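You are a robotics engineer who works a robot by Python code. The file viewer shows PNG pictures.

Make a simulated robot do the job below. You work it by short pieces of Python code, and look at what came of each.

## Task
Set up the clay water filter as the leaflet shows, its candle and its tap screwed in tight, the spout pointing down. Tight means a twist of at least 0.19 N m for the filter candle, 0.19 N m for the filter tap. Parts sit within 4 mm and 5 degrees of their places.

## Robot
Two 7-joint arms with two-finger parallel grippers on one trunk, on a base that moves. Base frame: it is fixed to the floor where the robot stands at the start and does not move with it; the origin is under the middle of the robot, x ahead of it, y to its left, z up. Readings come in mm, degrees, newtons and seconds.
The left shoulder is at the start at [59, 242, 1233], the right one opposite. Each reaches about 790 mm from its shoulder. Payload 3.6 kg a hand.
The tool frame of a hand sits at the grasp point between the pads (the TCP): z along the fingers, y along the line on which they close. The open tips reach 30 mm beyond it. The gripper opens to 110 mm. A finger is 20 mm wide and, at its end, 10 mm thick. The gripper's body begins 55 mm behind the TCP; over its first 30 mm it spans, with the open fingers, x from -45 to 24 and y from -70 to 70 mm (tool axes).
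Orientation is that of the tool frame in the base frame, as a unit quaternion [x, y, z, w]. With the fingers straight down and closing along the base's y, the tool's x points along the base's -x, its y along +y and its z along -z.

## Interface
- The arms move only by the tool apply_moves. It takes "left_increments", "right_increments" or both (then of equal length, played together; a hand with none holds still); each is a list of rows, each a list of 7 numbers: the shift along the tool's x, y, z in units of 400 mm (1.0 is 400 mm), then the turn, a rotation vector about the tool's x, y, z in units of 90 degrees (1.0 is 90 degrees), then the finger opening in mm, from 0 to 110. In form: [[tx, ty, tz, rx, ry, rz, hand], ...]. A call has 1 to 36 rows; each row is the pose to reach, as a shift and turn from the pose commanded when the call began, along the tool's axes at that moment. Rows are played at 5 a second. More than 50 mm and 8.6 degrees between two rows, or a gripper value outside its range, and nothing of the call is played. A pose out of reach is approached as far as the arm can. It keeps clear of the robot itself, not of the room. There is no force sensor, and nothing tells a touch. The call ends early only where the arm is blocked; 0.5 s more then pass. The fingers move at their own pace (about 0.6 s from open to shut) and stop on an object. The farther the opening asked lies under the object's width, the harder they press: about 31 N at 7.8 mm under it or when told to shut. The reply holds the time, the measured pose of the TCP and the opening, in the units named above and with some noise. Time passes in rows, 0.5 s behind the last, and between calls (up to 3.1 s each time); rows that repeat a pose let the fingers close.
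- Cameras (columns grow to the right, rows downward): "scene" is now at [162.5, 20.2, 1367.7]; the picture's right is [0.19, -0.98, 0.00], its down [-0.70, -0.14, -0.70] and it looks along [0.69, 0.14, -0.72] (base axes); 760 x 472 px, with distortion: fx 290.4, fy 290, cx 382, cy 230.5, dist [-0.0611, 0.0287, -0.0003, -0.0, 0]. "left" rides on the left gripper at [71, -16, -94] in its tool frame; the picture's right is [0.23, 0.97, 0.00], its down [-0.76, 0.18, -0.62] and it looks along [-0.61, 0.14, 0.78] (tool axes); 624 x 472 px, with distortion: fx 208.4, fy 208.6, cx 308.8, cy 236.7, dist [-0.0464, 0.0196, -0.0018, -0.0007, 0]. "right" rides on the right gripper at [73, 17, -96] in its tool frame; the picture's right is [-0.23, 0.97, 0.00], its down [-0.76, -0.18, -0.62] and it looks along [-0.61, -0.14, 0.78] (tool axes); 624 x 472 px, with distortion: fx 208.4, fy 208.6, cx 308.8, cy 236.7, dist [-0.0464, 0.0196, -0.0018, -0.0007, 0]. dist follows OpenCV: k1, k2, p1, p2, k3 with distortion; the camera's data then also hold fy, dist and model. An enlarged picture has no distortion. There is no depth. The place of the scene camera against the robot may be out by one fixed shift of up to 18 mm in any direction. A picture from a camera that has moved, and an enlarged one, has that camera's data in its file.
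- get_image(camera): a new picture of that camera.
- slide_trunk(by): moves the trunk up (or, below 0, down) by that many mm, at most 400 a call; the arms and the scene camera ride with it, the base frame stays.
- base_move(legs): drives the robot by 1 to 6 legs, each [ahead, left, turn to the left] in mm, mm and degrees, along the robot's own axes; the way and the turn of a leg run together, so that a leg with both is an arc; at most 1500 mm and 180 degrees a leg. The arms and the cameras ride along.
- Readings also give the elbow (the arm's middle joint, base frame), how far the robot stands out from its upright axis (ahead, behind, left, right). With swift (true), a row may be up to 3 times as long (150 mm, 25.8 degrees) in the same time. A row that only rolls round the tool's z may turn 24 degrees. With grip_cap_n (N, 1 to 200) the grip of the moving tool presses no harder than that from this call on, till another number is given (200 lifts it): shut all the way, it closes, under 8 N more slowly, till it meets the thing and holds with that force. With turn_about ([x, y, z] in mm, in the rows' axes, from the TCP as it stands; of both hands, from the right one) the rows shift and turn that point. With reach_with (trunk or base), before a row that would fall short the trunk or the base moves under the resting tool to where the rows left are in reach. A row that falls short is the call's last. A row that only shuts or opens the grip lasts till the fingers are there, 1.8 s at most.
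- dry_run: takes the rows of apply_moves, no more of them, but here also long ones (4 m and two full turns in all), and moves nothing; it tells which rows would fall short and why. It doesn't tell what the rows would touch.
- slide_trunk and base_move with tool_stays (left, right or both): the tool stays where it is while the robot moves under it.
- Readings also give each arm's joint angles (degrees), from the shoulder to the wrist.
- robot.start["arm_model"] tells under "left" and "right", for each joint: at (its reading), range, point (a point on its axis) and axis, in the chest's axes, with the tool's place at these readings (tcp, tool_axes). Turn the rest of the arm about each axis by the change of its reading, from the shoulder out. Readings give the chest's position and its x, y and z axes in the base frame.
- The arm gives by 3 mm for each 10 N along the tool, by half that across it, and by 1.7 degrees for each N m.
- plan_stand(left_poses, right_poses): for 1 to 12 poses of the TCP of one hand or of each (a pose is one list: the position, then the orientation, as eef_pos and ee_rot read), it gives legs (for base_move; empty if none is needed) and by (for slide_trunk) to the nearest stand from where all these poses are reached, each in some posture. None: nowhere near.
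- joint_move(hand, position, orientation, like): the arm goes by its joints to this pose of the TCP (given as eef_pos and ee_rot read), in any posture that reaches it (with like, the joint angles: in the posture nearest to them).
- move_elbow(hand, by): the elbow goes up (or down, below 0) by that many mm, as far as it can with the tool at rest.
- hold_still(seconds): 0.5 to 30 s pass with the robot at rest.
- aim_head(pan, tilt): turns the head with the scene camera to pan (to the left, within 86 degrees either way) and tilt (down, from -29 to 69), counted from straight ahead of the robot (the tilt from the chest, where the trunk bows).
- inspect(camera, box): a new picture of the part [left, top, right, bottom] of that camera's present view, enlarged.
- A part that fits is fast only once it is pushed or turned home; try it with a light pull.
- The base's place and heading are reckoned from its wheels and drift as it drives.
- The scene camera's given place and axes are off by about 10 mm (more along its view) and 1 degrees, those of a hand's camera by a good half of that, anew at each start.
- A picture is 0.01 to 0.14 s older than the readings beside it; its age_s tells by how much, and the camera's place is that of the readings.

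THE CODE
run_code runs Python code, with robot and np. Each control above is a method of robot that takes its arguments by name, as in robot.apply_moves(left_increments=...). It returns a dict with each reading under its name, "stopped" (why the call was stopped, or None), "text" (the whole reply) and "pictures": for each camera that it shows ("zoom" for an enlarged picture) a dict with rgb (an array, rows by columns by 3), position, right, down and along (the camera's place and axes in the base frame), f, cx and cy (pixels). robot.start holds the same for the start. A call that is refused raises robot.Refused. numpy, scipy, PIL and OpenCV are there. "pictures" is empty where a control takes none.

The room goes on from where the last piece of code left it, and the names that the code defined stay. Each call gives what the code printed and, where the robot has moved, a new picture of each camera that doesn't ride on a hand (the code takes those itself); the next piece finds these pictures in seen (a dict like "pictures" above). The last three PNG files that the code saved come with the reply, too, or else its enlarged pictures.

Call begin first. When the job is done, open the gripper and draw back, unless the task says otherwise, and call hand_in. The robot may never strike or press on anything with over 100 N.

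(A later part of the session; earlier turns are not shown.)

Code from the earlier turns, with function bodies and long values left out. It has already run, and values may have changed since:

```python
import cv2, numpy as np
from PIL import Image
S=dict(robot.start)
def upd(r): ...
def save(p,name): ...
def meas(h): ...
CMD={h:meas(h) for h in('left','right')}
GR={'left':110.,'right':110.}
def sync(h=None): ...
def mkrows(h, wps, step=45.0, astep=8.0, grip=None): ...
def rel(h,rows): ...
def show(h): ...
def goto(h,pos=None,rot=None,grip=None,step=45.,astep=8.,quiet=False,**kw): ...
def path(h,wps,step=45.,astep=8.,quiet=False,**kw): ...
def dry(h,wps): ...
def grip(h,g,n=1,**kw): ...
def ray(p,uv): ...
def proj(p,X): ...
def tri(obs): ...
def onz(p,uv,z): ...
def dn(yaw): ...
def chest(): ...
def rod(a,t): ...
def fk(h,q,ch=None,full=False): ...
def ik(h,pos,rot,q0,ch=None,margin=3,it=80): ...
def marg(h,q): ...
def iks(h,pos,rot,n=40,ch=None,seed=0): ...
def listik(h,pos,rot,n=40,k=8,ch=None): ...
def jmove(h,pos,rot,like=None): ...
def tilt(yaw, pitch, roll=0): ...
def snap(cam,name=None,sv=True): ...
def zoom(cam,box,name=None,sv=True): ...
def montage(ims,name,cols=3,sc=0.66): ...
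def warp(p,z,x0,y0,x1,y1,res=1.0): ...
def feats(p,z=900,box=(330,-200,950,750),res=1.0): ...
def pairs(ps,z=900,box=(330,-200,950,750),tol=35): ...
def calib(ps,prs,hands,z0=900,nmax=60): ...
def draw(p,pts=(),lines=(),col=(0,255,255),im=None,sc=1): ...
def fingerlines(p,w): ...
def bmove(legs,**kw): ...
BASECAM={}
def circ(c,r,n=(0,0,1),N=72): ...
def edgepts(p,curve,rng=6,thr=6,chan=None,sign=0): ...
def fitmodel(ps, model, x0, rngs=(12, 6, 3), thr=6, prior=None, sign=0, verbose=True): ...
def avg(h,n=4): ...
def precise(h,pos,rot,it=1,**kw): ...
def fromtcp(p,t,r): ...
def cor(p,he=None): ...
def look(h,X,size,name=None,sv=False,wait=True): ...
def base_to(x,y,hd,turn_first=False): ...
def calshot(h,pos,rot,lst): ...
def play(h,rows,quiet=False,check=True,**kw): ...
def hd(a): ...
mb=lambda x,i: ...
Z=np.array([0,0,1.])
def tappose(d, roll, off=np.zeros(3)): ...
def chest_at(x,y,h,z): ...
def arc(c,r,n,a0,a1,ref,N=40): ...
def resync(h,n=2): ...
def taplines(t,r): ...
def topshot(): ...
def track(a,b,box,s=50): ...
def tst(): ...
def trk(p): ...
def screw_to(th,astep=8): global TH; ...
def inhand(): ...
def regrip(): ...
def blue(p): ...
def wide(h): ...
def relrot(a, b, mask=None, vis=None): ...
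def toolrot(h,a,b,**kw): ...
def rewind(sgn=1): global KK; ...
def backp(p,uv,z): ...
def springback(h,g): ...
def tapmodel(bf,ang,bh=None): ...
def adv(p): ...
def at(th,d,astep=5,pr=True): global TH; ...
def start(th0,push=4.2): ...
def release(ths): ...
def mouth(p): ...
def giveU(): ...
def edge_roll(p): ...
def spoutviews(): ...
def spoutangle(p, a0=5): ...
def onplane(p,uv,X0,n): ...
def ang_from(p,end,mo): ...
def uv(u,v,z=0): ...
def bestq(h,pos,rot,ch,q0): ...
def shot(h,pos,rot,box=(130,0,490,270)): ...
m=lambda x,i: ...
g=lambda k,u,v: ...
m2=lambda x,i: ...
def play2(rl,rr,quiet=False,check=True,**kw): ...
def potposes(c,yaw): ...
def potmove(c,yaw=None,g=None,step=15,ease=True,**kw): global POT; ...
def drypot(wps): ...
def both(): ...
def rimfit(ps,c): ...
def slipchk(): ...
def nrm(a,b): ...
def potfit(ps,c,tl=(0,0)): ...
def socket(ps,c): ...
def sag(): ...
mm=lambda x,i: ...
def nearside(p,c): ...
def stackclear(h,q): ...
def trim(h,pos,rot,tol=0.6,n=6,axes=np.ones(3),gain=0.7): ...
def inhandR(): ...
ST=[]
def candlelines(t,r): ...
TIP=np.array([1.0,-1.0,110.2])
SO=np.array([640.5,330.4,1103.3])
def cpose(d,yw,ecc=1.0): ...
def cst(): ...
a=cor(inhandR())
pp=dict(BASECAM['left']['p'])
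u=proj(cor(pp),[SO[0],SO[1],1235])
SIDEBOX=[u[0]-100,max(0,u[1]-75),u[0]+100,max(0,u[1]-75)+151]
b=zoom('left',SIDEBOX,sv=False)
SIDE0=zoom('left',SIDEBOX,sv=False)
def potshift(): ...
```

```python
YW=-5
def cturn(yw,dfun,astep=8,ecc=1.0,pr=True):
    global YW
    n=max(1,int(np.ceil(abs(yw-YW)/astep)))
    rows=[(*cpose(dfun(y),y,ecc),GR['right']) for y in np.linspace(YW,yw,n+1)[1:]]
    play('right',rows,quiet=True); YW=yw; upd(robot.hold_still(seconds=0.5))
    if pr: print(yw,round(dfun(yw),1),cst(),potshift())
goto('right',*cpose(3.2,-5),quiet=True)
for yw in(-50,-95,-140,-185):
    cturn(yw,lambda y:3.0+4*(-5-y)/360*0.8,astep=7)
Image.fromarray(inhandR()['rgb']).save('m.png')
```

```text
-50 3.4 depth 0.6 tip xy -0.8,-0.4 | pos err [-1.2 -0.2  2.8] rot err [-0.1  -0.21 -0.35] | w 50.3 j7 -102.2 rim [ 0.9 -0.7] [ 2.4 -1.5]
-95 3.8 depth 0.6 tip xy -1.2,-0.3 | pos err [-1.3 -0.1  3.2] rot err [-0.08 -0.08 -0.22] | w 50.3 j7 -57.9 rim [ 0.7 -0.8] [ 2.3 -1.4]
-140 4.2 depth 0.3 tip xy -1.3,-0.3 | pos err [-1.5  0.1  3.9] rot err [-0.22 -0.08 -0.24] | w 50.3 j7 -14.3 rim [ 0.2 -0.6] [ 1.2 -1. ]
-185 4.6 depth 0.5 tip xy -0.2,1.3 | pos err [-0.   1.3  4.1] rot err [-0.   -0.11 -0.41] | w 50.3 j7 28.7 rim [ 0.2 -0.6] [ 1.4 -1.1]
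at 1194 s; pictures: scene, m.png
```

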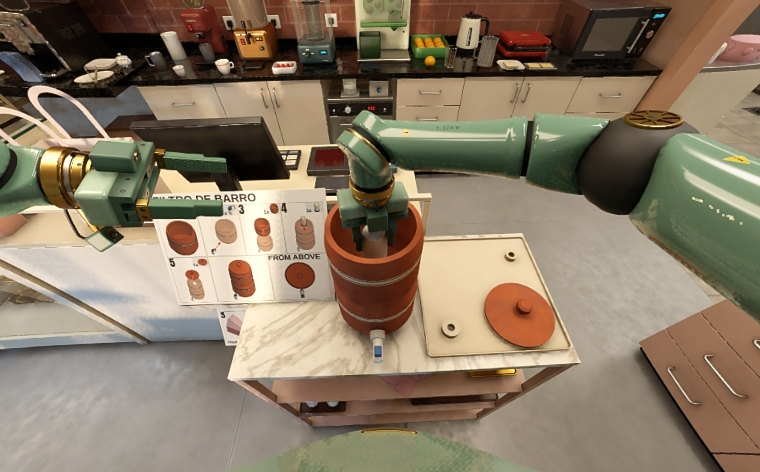

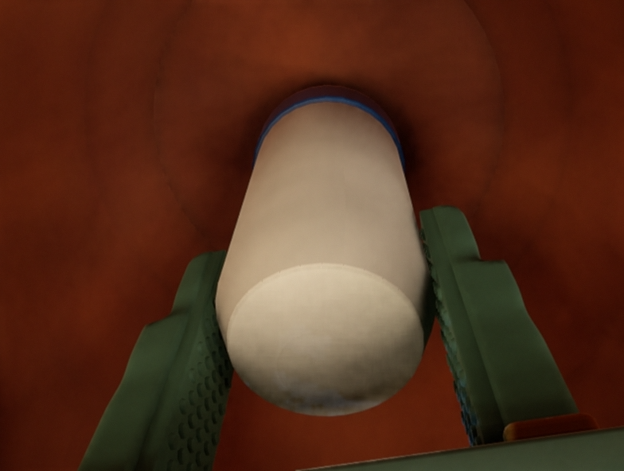

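```python
a=zoom('left',SIDEBOX,sv=False)
for d in(1,-1,-3):
    goto('right',*cpose(d,YW),quiet=True); upd(robot.hold_still(seconds=0.5)); print(d,cst(),potshift())
b=zoom('left',SIDEBOX,sv=False)
print(track(a,b,(270,280,360,350),s=25))
montage([a['rgb'],b['rgb']],'m',cols=2,sc=1)
```

```text
1 depth 0.5 tip xy -0.2,1.2 | pos err [-0.   1.2  0.5] rot err [-0.   -0.11 -0.41] | w 50.3 j7 28.8 rim [-1.2 -0.8] [-0.3 -0.8]
-1 depth 0.4 tip xy -0.2,1.2 | pos err [-0.   1.2 -1.4] rot err [-0.   -0.11 -0.41] | w 50.3 j7 28.9 rim [-1.8 -0.7] [-1.  -0.4]
-3 depth 1.8 tip xy -0.6,-0.5 | pos err [-0.3 -0.3 -4.8] rot err [-0.12 -0.11 -0.53] | w 50.3 j7 29.0 rim [-0.7 -0.3] [-0.9  0.1]
(array([-2.219,  1.132], dtype=float32), 0.994403064250946)
at 1197 s; pictures: scene, m.png
```

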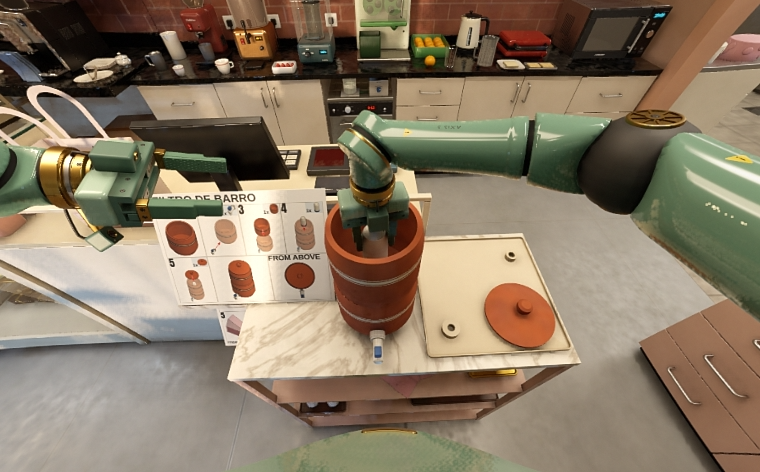

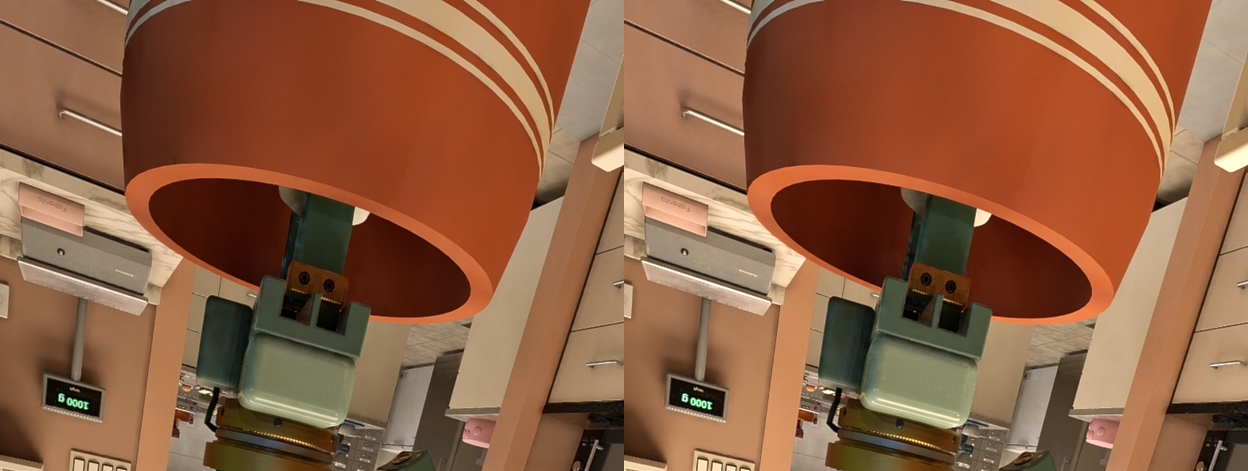

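```python
SREF=a
def sideh():
    p=zoom('left',SIDEBOX,sv=False); g,c=track(SREF,p,(283,258,355,305),s=45); r_,c2=track(SREF,p,(110,140,200,240),s=20)
    return round(float(-(g-r_)@np.array([-.2,.98])/2.45),2),round(c,2)
TOT=180.  # degrees turned since first contact
dfull=lambda tot:1.0+4*(min(tot,1095)-15)/360
def stroke(yw1,ecc=0.0,astep=8,pr=True):
    global TOT
    y0=YW; t0=TOT
    cturn(yw1,lambda y:dfull(t0+(y0-y)),astep=astep,ecc=ecc,pr=pr); TOT=t0+(y0-yw1)
def crewind(yw1):
    global YW
    grip('right',66,n=3,quiet=True)
    p,r=CMD['right']; p=cpose(dfull(TOT),YW,0)[0]; goto('right',p,r,quiet=True)
    n=int(np.ceil(abs(yw1-YW)/18)); ys=np.linspace(YW,yw1,n+1)[1:]
    for k in range(0,n,8): play('right',[(p,dn(y),66.) for y in ys[k:k+8]],quiet=True)
    YW=yw1
def cgrip():
    grip('right',56,n=2,quiet=True); grip('right',0,n=2,quiet=True); upd(robot.hold_still(seconds=0.5)); print('grip',cst(),potshift())
goto('right',*cpose(dfull(TOT),YW),quiet=True)
stroke(-305,ecc=0.7)
crewind(-5); upd(robot.hold_still(seconds=0.5)); h1=inhandR(); print(cst(),sideh())
cgrip(); h2=inhandR(); print(TOT,sideh())
stroke(-185); print(TOT,sideh()); h3=inhandR()
stroke(-305); print(TOT)
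montage([h1['rgb'],h2['rgb'],h3['rgb'],inhandR()['rgb']],'m',cols=2,sc=1)
```

```text
-305 4.2 depth 3.2 tip xy 0.3,-1.8 | pos err [ 0.5 -1.8  1. ] rot err [-0.2  -0.11 -0.03] | w 50.3 j7 140.6 rim [1.1 0.3] [1.1 0. ]
depth 5.3 tip xy -1.3,-0.6 | pos err [-0.5  0.1 -1.1] rot err [-0.12 -0.11 -0.3 ] | w 66.4 j7 -145.5 (5.14, 0.72)
grip depth 5.7 tip xy -1.7,-1.0 | pos err [-0.9 -0.3 -1.5] rot err [-0.12 -0.11 -0.3 ] | w 49.9 j7 -145.6 rim [ 1.7 -0. ] [ 2.3 -0.4]
300.0 (3.57, 0.91)
-185 6.2 depth 6.9 tip xy 2.2,0.3 | pos err [ 1.3 -0.4 -0.7] rot err [-0.12 -0.11  0.16] | w 49.9 j7 29.6 rim [ 0.3 -0.2] [ 0.8 -0. ]
480.0 (4.86, 0.91)
-305 7.5 depth 7.3 tip xy -0.1,-3.7 | pos err [-0.2 -2.5  0.2] rot err [-0.1  -0.05  0.23] | w 49.9 j7 141.6 rim [1.4 0.1] [ 2.8 -0.2]
600.0
at 1220 s; pictures: scene, m.png
```

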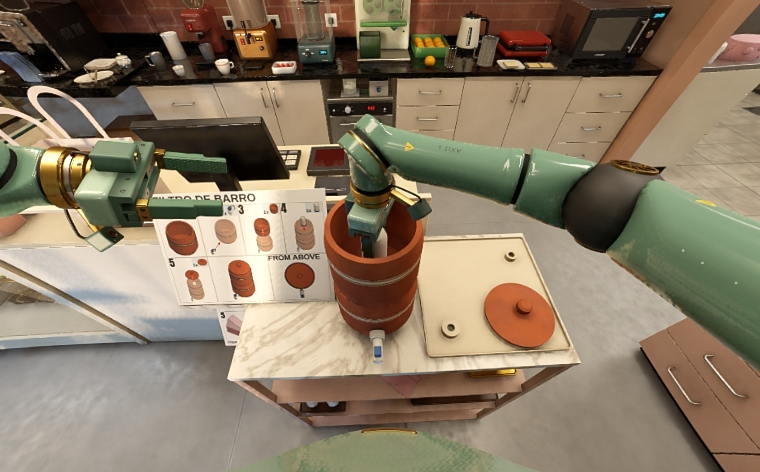

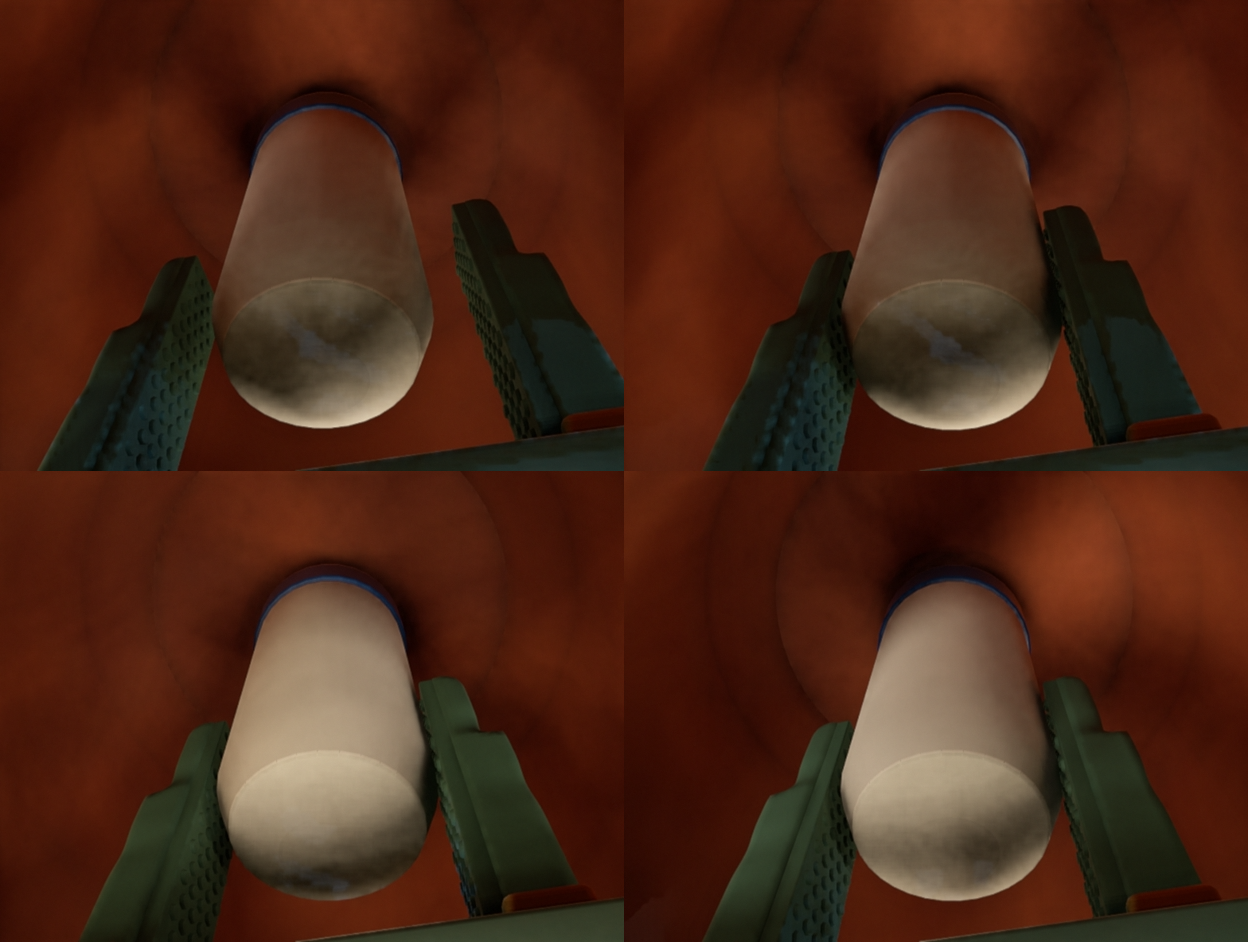

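```python
dfull=lambda tot:0.0+4*(min(tot,1095)-15)/360
def cgive(): return np.degrees((CMD['right'][1].inv()*meas('right')[1]).as_rotvec())[2]
crewind(-5); upd(robot.hold_still(seconds=0.5)); h4=inhandR(); print(cst())
cgrip(); print(TOT,sideh())
for yw in range(-35,-306,-30):
    stroke(yw,astep=6)
    if yw==-185: print(TOT,sideh())
    if cgive()<-0.8: break
print(TOT)
montage([h4['rgb'],inhandR()['rgb']],'m',cols=2,sc=1)
```

```text
depth 6.3 tip xy -0.6,-1.8 | pos err [-0.2 -0.9  0.2] rot err [-0.01 -0.34 -0.3 ] | w 65.9 j7 -145.3
grip depth 6.6 tip xy -0.9,-1.8 | pos err [ 0.  -0.9 -0.1] rot err [-0.   -0.11 -0.07] | w 49.9 j7 -145.3 rim [ 0.8 -0.3] [ 1.7 -0.3]
600.0 (5.75, 0.92)
-35 6.8 depth 6.8 tip xy -1.1,-0.9 | pos err [ 0.1 -0.6  0. ] rot err [-0.03 -0.11 -0.09] | w 49.9 j7 -115.7 rim [ 1.4 -0.1] [ 2.1 -0.5]
-65 7.2 depth 6.8 tip xy -1.3,0.4 | pos err [ 0.  -0.1  0.4] rot err [ 0.    0.   -0.16] | w 49.9 j7 -86.4 rim [ 0.7 -0.3] [ 1.5 -0.3]
-95 7.5 depth 7.0 tip xy -0.8,0.8 | pos err [ 0.3 -0.1  0.5] rot err [ 0.08 -0.08 -0.22] | w 49.9 j7 -57.1 rim [-0. -0.] [0.4 0.2]
-125 7.8 depth 8.0 tip xy -0.6,0.6 | pos err [-0.2 -0.7 -0.2] rot err [ 0.05 -0.1  -0.18] | w 49.9 j7 -28.0 rim [ 0. -0.] [0.3 0.2]
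-155 8.2 depth 8.2 tip xy 0.5,0.1 | pos err [ 0. -1. -0.] rot err [-0.11 -0.02 -0.07] | w 49.9 j7 1.3 rim [-0.5 -0.2] [-0.3  0.2]
-185 8.5 depth 9.0 tip xy 1.7,-0.4 | pos err [ 0.8 -1.3 -0.5] rot err [-0.   -0.11 -0.19] | w 49.9 j7 29.7 rim [ 0.  -0.2] [0.9 0.2]
780.0 (7.15, 0.84)
-215 8.8 depth 9.2 tip xy 1.7,-1.3 | pos err [ 0.7 -1.7 -0.4] rot err [-0.07 -0.22  0.02] | w 49.9 j7 58.6 rim [-0.1 -0.2] [0.7 0.2]
-245 9.2 depth 9.5 tip xy 1.7,-2.1 | pos err [ 0.4 -1.9 -0.3] rot err [ 0.04 -0.16 -0.32] | w 49.9 j7 86.9 rim [-0.1 -0.5] [ 0.7 -0.2]
-275 9.5 depth 10.1 tip xy 0.2,-1.8 | pos err [-0.7 -1.  -0.6] rot err [-0.01 -0.16  0.11] | w 49.9 j7 115.1 rim [ 0.6 -0.4] [ 1.7 -0.4]
-305 9.8 depth 10.4 tip xy -0.7,-2.3 | pos err [-1.  -0.9 -0.6] rot err [-0.   -0.   -0.28] | w 49.9 j7 142.6 rim [ 0.4 -0.4] [ 1.5 -0.4]
900.0
at 1247 s; pictures: scene, m.png
```

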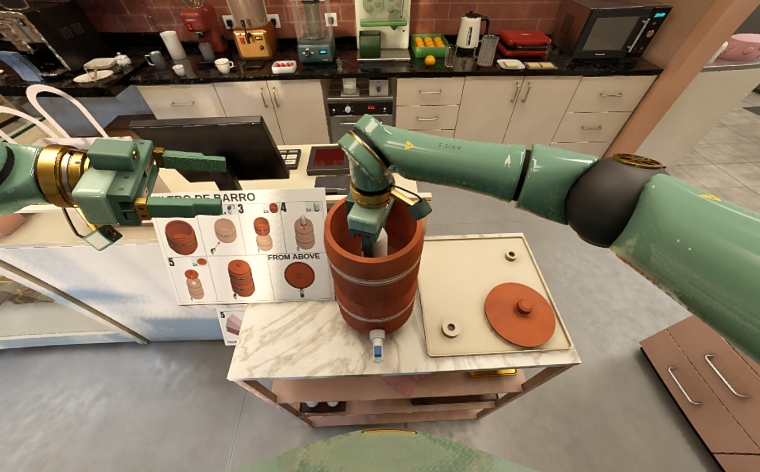

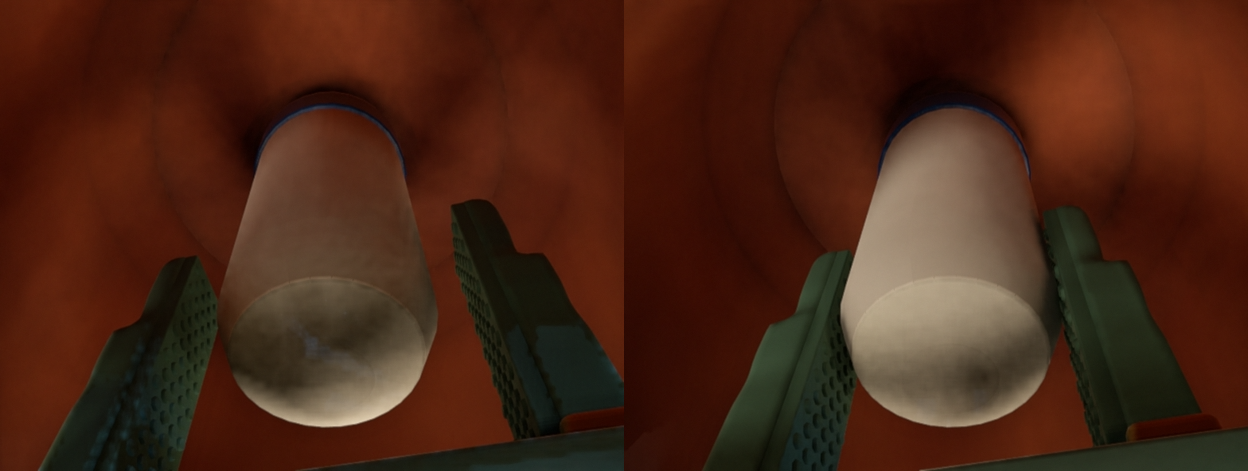

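```python
crewind(-5); cgrip(); print(TOT,sideh())
GL=[]
while TOT<1140:
    st=30 if TOT<1010 else (10 if TOT<1065 else 3)
    stroke(YW-st,astep=5); GL.append((TOT,cgive(),zoom('left',SIDEBOX,sv=False),inhandR()))
    if cgive()<-1.05: break
print([(t,round(g,2)) for t,g,_,_ in GL])
montage([GL[-3][2]['rgb'],GL[-1][2]['rgb'],GL[-3][3]['rgb'],GL[-1][3]['rgb']],'m',cols=2,sc=1)
```

```text
grip depth 11.2 tip xy -2.1,-2.0 | pos err [-0.8 -1.1 -1.4] rot err [ 0.    0.11 -0.3 ] | w 50.5 j7 -145.8 rim [ 0.5 -0.3] [ 1.4 -0.3]
900.0 (8.7, 0.88)
-35 10.2 depth 11.5 tip xy -2.2,-0.9 | pos err [-0.7 -0.9 -1.3] rot err [-0.07  0.14 -0.2 ] | w 50.5 j7 -116.1 rim [ 1.6 -0.2] [ 2.3 -0.6]
-65 10.5 depth 9.5 tip xy -2.2,2.1 | pos err [-0.8  1.3  1. ] rot err [-0.04  0.16 -0.  ] | w 50.5 j7 -86.0 rim [ 0.  -0.1] [0.4 0. ]
-95 10.8 depth 9.8 tip xy -1.6,2.7 | pos err [-0.7  1.3  1. ] rot err [ 0.01  0.16 -0.06] | w 50.5 j7 -57.1 rim [-0.1 -0.1] [0.4 0.1]
-125 11.2 depth 10.0 tip xy -0.7,2.9 | pos err [-0.5  1.2  1.2] rot err [ 0.05  0.15 -0.03] | w 50.5 j7 -27.9 rim [-0.2 -0.1] [0.1 0.2]
-135 11.3 depth 9.9 tip xy 0.3,1.8 | pos err [0.3 0.4 1.4] rot err [ 0.    0.   -0.03] | w 50.5 j7 -18.1 rim [-0.1 -0.1] [0.3 0.1]
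-145 11.4 depth 10.0 tip xy 0.5,1.8 | pos err [0.3 0.4 1.4] rot err [ 0.    0.   -0.28] | w 50.5 j7 -8.5 rim [ 0.5 -0.4] [ 1.5 -0.4]
-155 11.5 depth 10.1 tip xy 1.0,1.8 | pos err [0.3 0.4 1.4] rot err [-0.02  0.11 -0.29] | w 50.5 j7 1.0 rim [ 0.4 -0.5] [ 1.5 -0.5]
-165 11.6 depth 10.2 tip xy 1.2,1.8 | pos err [0.3 0.3 1.4] rot err [ 0.1   0.13 -0.06] | w 50.5 j7 10.9 rim [ 0.4 -0.4] [ 1.4 -0.6]
-175 11.7 depth 10.2 tip xy 1.4,1.4 | pos err [0.3 0.3 1.5] rot err [-0.    0.11 -0.5 ] | w 50.5 j7 20.2 rim [ 0.5 -0.5] [ 1.6 -0.5]
-178 11.8 depth 10.3 tip xy 1.5,1.2 | pos err [0.3 0.2 1.5] rot err [-0.    0.11 -0.52] | w 50.5 j7 23.1 rim [-0.1 -0.1] [0.3 0.1]
-181 11.8 depth 10.3 tip xy 1.5,1.2 | pos err [0.3 0.2 1.5] rot err [ 0.    0.11 -0.31] | w 50.5 j7 26.1 rim [-0.3 -0.6] [ 0.7 -0.1]
-184 11.8 depth 10.3 tip xy 1.4,1.1 | pos err [0.3 0.2 1.5] rot err [ 0.    0.   -0.56] | w 50.5 j7 28.8 rim [ 0.4 -0.4] [ 1.4 -0.4]
-187 11.9 depth 10.3 tip xy 1.6,1.1 | pos err [0.3 0.2 1.6] rot err [ 0.01  0.11 -0.7 ] | w 50.5 j7 31.5 rim [ 0.4 -0.5] [ 1.5 -0.4]
-190 11.9 depth 10.4 tip xy 1.4,0.8 | pos err [0.3 0.2 1.5] rot err [-0.11  0.01 -0.6 ] | w 50.5 j7 34.4 rim [ 0.4 -0.4] [ 1.5 -0.4]
-193 11.9 depth 10.4 tip xy 1.7,0.9 | pos err [0.3 0.2 1.5] rot err [ 0.01  0.11 -0.71] | w 50.5 j7 37.1 rim [ 0.3 -0.4] [ 1.4 -0.3]
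-196 12.0 depth 10.4 tip xy 1.7,0.9 | pos err [0.3 0.2 1.6] rot err [ 0.02  0.11 -0.83] | w 50.5 j7 40.0 rim [ 0.4 -0.5] [ 1.4 -0.4]
-199 12.0 depth 10.4 tip xy 1.7,0.6 | pos err [0.3 0.2 1.6] rot err [-0.09  0.13 -0.81] | w 50.5 j7 42.8 rim [ 0.4 -0.5] [ 1.5 -0.4]
-202 12.0 depth 10.9 tip xy 1.0,0.5 | pos err [-0.5 -0.3  1.1] rot err [ 0.13  0.09 -1.15] | w 50.5 j7 45.5 rim [-0.4 -1. ] [ 1.3 -1. ]
[(930.0, np.float64(-0.2)), (960.0, np.float64(-0.0)), (990.0, np.float64(-0.06)), (1020.0, np.float64(-0.03)), (1030.0, np.float64(-0.03)), (1040.0, np.float64(-0.28)), (1050.0, np.float64(-0.29)), (1060.0, np.float64(-0.06)), (1070.0, np.float64(-0.5)), (1073.0, np.float64(-0.52)), (1076.0, np.float64(-0.31)), (1079.0, np.float64(-0.56)), (1082.0, np.float64(-0.7)), (1085.0, np.float64(-0.6)), (1088.0, np.float64(-0.71)), (1091.0, np.float64(-0.83)), (1094.0, np.float64(-0.81)), (1097.0, np.float64(-1.15))]
at 1279 s; pictures: scene, m.png
```

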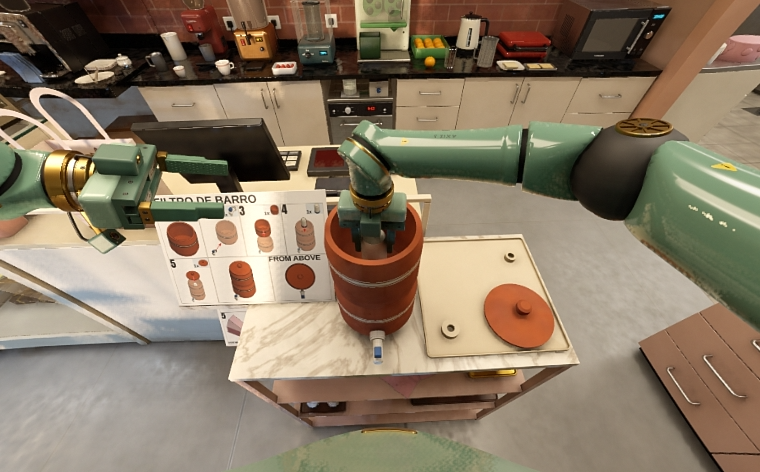

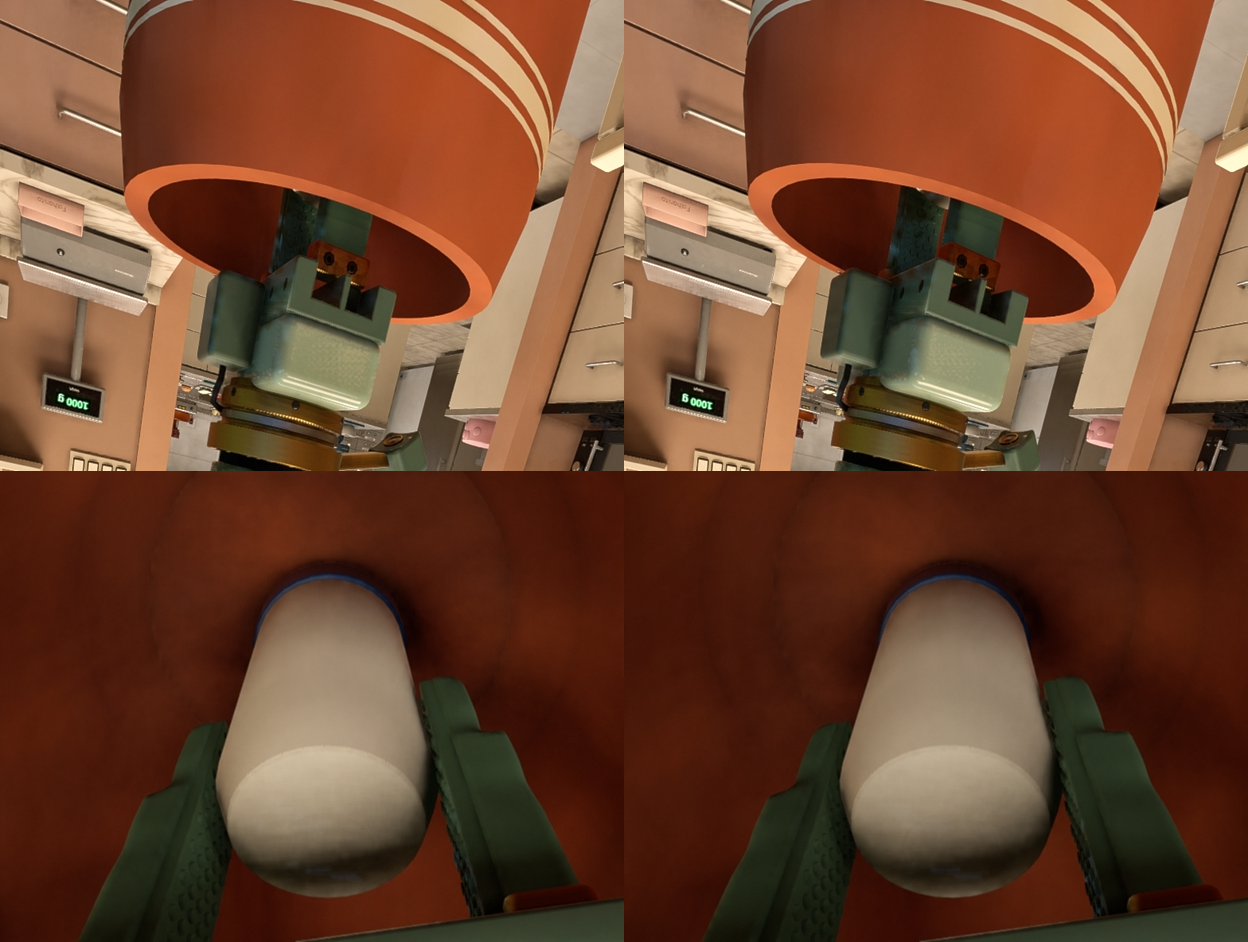

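```python
g0=cgive(); grip('right',68,n=3,quiet=True); upd(robot.hold_still(seconds=0.5)); g1=cgive(); print('spring-back',g1-g0,'deg ->',(g1-g0)/1.7,'N m')
goto('right',CMD['right'][0]+Z*110,step=20)
goto('left',[600,600,1420],tilt(-80,55),quiet=True)
IV=[]
for pos,yw in [([645,330,1360],-190),([645,330,1360],-100),([690,320,1380],-10),([620,330,1350],-10)]:
    IV.append(shot('right',pos,dn(yw),box=(150,10,470,252)))
mm=lambda x,i:[circ(x[:3],77.1,nrm(*x[3:5])),circ(x[:3],87.4,nrm(*x[3:5]))]
xs=fitmodel(IV,mm,[640.5,330.5,1243.5,0,0],rngs=(6,4,3))
xc=fitmodel(IV,lambda x,i:[circ(x[:3],21)],[640.5,330.5,1210],rngs=(6,4,3))
montage([draw(p,lines=mm(xs,0)+[circ(xc,21)]) for p in IV],'m',cols=2,sc=1)
```

```text
spring-back 1.0555587092423384 deg -> 0.6209168877896108 N m
right pos [ 638.7  330.8 1312.9] err [-1.8  0.4  1.4] roterr [-0.02 -0.11  0.1 ] grip 68.2 J [90.9, 4.3, -95.2, 76.2, -120.2, 102.6, 43.8] t 1282.4
fit [ 639.86  330.27 1243.45    0.3    -0.48] n 487 med 0.62
fit [ 639.86  330.58 1212.5 ] n 256 med 0.75
at 1293 s; pictures: scene, m.png
```

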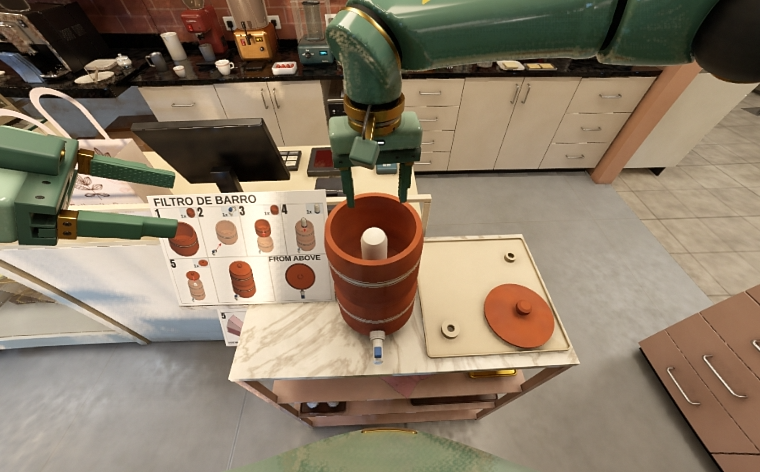

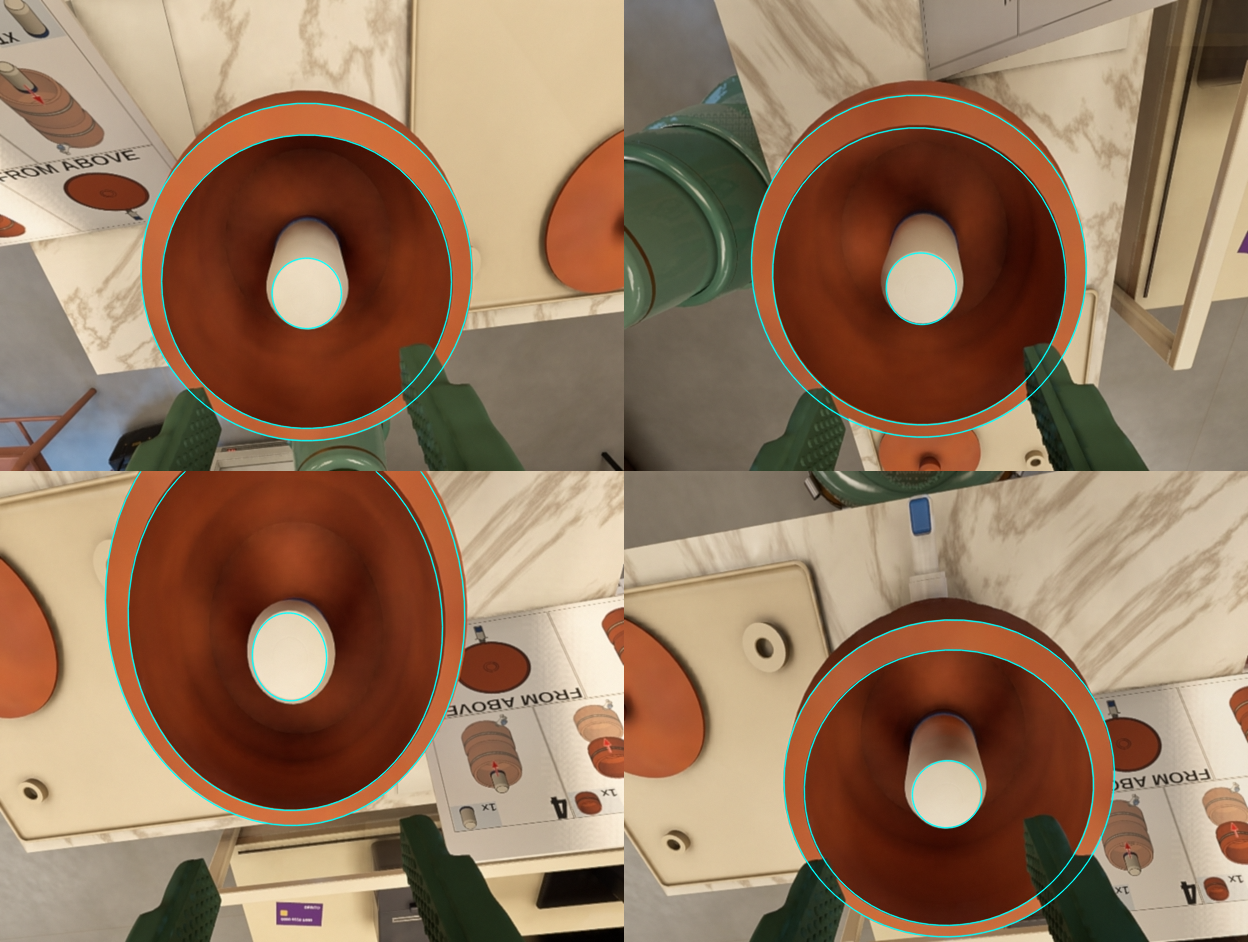

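```python
TOPC=xs[:3].copy()
KN=np.array([518,-11,975.])
goto('right',[540,0,1330],dn(-20),quiet=True)
DV=[]
for pos,rot in [([540,-10,1150],dn(-15)),([520,-10,1110],dn(-100)),([520,-30,1110],dn(-185)),([520,-30,1110],dn(-100)),([470,-10,1070],tilt(-15,25))]:
    try:
        goto('right',pos,rot); DV.append(look('right',KN-Z*20,240))
    except RuntimeError: pass
montage([p['rgb'] for p in DV],'m',cols=2,sc=1)
```

```text
right pos [ 541.2  -10.2 1150.2] err [ 1.2 -0.2  0.2] roterr [-0.07  0.36  0.05] grip 68.2 J [85.6, 47.2, -117.7, 83.9, -109.1, 69.5, -164.5] t 1296.8
right pos [ 520.1  -10.4 1111. ] err [ 0.1 -0.4  1. ] roterr [-0.03 -0.32 -0.14] grip 68.2 J [74.7, 50.1, -108.6, 84.4, -117.2, 68.8, -78.2] t 1299.8
right pos [ 520.2  -30.9 1108.7] err [ 0.2 -0.9 -1.3] roterr [0.23 0.1  0.19] grip 68.2 J [69.0, 51.3, -99.5, 80.7, -120.3, 73.5, -0.7] t 1302.9
right pos [ 520.2  -30.9 1108.8] err [ 0.2 -0.9 -1.2] roterr [ 0.15 -0.18  0.18] grip 68.2 J [74.6, 50.6, -108.4, 81.1, -114.9, 68.4, -83.0] t 1306.1
right pos [ 470.2  -12.  1070.1] err [ 0.2 -2.   0.1] roterr [-0.16 -0.14  0.26] grip 68.2 J [71.7, 61.0, -122.5, 102.9, -161.9, 41.3, -111.4] t 1309.1
at 1310 s; pictures: scene, m.png
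```

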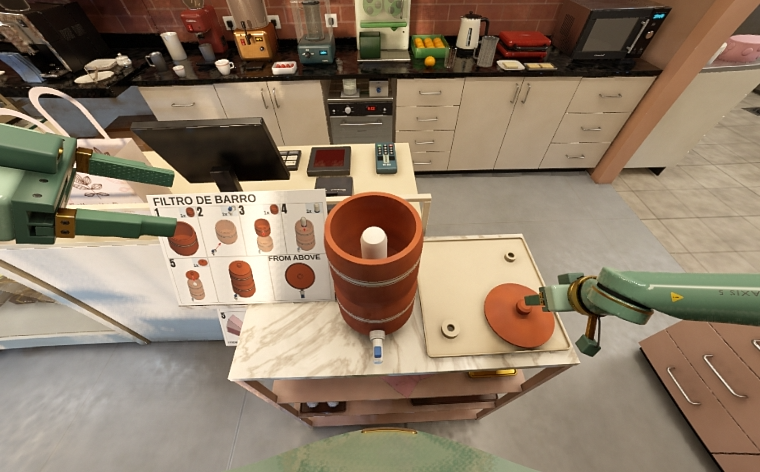

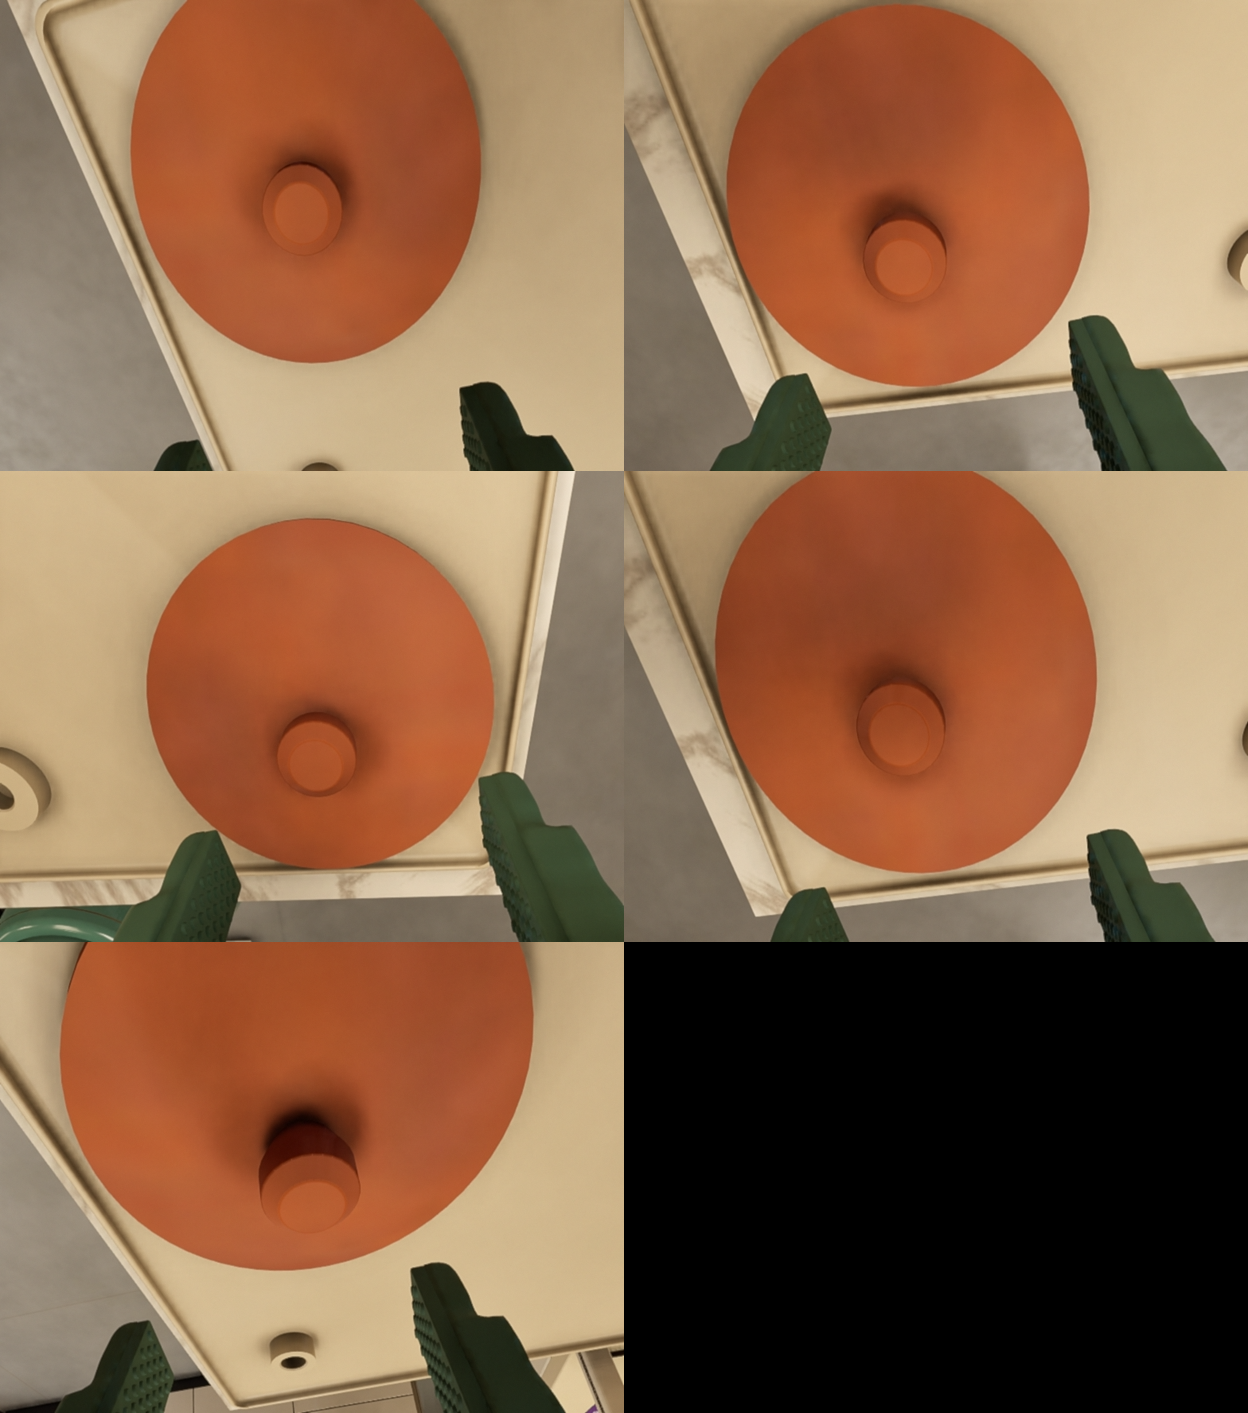

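```python
KN,e=tri(list(zip(DV,[(301,213),(903-624,267),(316,766-471),(899-624,735-471),(313,1207-942)]))); print('knob top',KN,e)
xl_=fitmodel(DV,lambda x,i:[circ(x[:3],x[3])],[KN[0],KN[1],938,87],rngs=(20,10,5,3),thr=8)
goto('right',[440,-10,1010],tilt(-15,50)); sv=look('right',KN-Z*22,150)
prof=lambda: [circ(KN,10.5),circ(KN-Z*4,16),circ(KN-Z*14,16.5),circ(KN-Z*26,11),circ(xl_[:3],xl_[3])]
montage([draw(DV[4],lines=prof()),draw(sv,lines=prof()),sv['rgb']],'m',cols=2,sc=1)
```

```text
knob top [503.278  -7.687 982.796] [1.4, 0.7, 1.1, 0.4, 0.8]
fit [503.93  -7.87 937.48  87.67] n 285 med 0.83
DRY: right hand would fall short: row 1, 2, 3, 4 (row 1: joint 5 at its end (1 is at the shoulder); short by 13.0 mm and 5.0 degrees; another posture of the arm reaches the last pose; with reach_with the robot looks for a place from which the rows are in reach)
Traceback (most recent call last):
  File "code106", line 4, in <module>
    goto('right',[440,-10,1010],tilt(-15,50)); sv=look('right',KN-Z*22,150)
    ~~~~^^^^^^^^^^^^^^^^^^^^^^^^^^^^^^^^^^^^^
  File "code3", line 44, in goto
    return play(h,mkrows(h,[(pos,rot)],step,astep,grip),quiet,**kw)
  File "code32", line 10, in play
    if 'fall short' in t: print('DRY:',t); raise RuntimeError('dry')
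                                           ^^^^^^^^^^^^^^^^^^^^^^^^^
RuntimeError: dry
at 1310 s; pictures: scene
```

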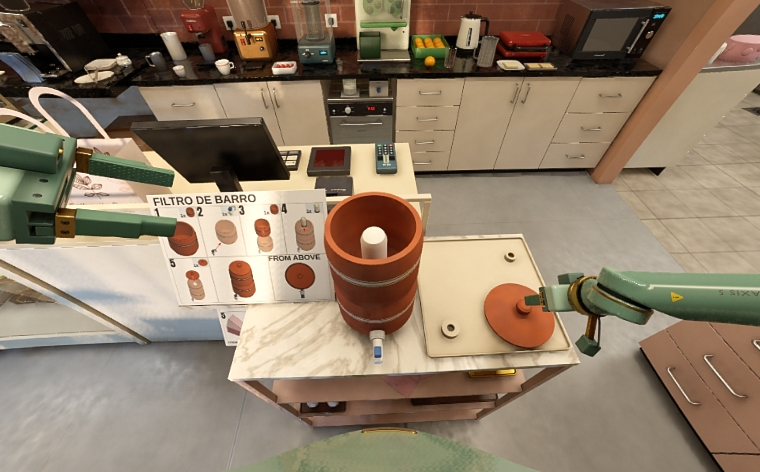

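```python
KN=np.array([503.6,-7.8,982.8])
sv=look('right',KN-Z*15,70)
prof=lambda: [circ(KN,10.5),circ(KN-Z*5,16),circ(KN-Z*16,16),circ(KN-Z*28,10.5),circ(xl_[:3],xl_[3])]
montage([draw(sv,lines=prof()),sv['rgb']],'m',cols=2,sc=1)
z=zoom('scene',[478,275,568,355],'z')
```

```text
at 1310 s; pictures: scene, m.png, z.png
```

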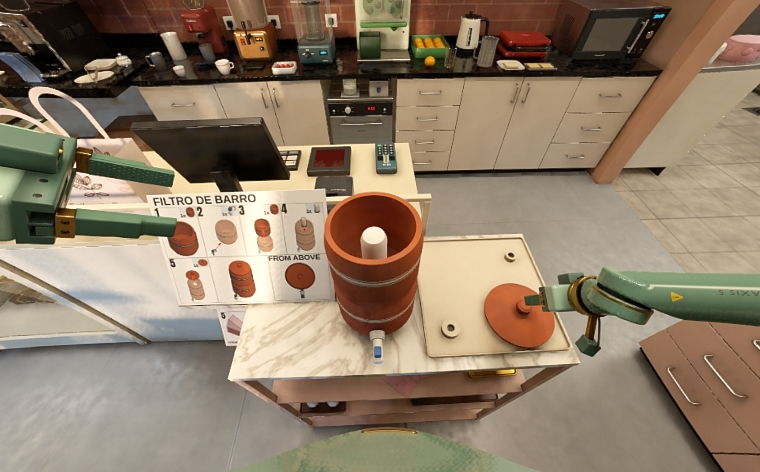

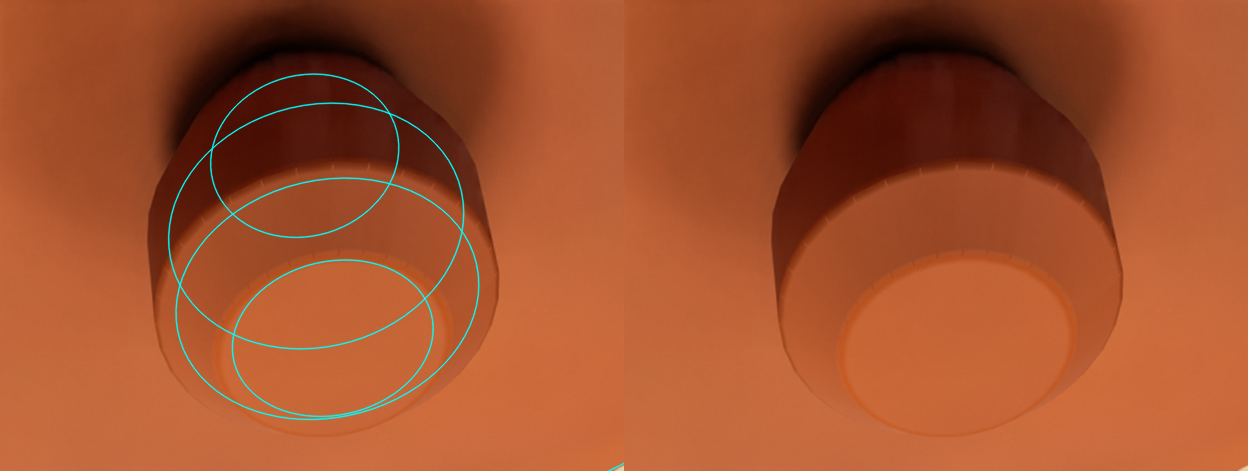

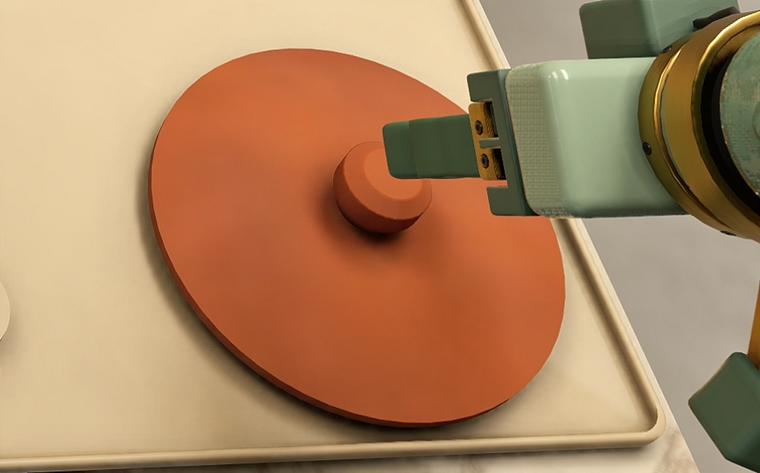

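```python
goto('right',KN+Z*90,dn(-40),grip=62,quiet=True)
goto('right',KN+Z*45,dn(-40),quiet=True); resync('right')
goto('right',KN+Z*7,dn(-40),step=10,quiet=True); trim('right',KN+Z*7,dn(-40),tol=0.9,n=4)
a=look('right',KN-Z*12,200)
grip('right',42,n=2,quiet=True); grip('right',0,n=3)
b=cor(zoom('right',[130,0,490,272],sv=False)); GL0=meas('right')
goto('right',CMD['right'][0]+Z*25,step=5); upd(robot.hold_still(seconds=1))
c=cor(zoom('right',[130,0,490,272],sv=False)); GL1=meas('right')
lidm=lambda x,i:[circ(x[:3],87.7,N=150)]
l0=fitmodel([b],lidm,xl_[:3],rngs=(8,4,3),prior=[3,3,.3]); l1=fitmodel([c],lidm,xl_[:3]+GL1[0]-GL0[0],rngs=(8,4,3),prior=[3,3,.3])
print(l0-GL0[0],l1-GL1[0])
montage([draw(a,lines=[circ(KN,12),circ(KN-Z*5,18.3)]+fingerlines(a,62)),draw(b,lines=lidm(l0,0)),draw(c,lines=lidm(l1,0))],'m',cols=2,sc=1)
```

```text
trim 3 [-0.4 -0.5 -0.1] [-0.039 -0.108  0.122]
right pos [502.4  -6.5 988.3] err [-1.2  1.3 -1.5] roterr [ 0.11 -0.04  0.27] grip 35.4 J [63.5, 38.3, -116.8, 64.1, -105.9, 49.2, -138.5] t 1320.2
right pos [ 503.3   -8.5 1014.1] err [-0.3 -0.7 -0.7] roterr [ 0.   -0.    0.12] grip 35.4 J [67.4, 41.3, -118.0, 70.6, -108.4, 51.5, -135.8] t 1321.6
fit [502.75  -6.02 937.28] n 121 med 0.23
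fit [503.87  -7.97 962.94] n 122 med 0.24
[  0.352   0.484 -51.022] [  0.273   0.331 -51.062]
at 1323 s; pictures: scene, m.png
```

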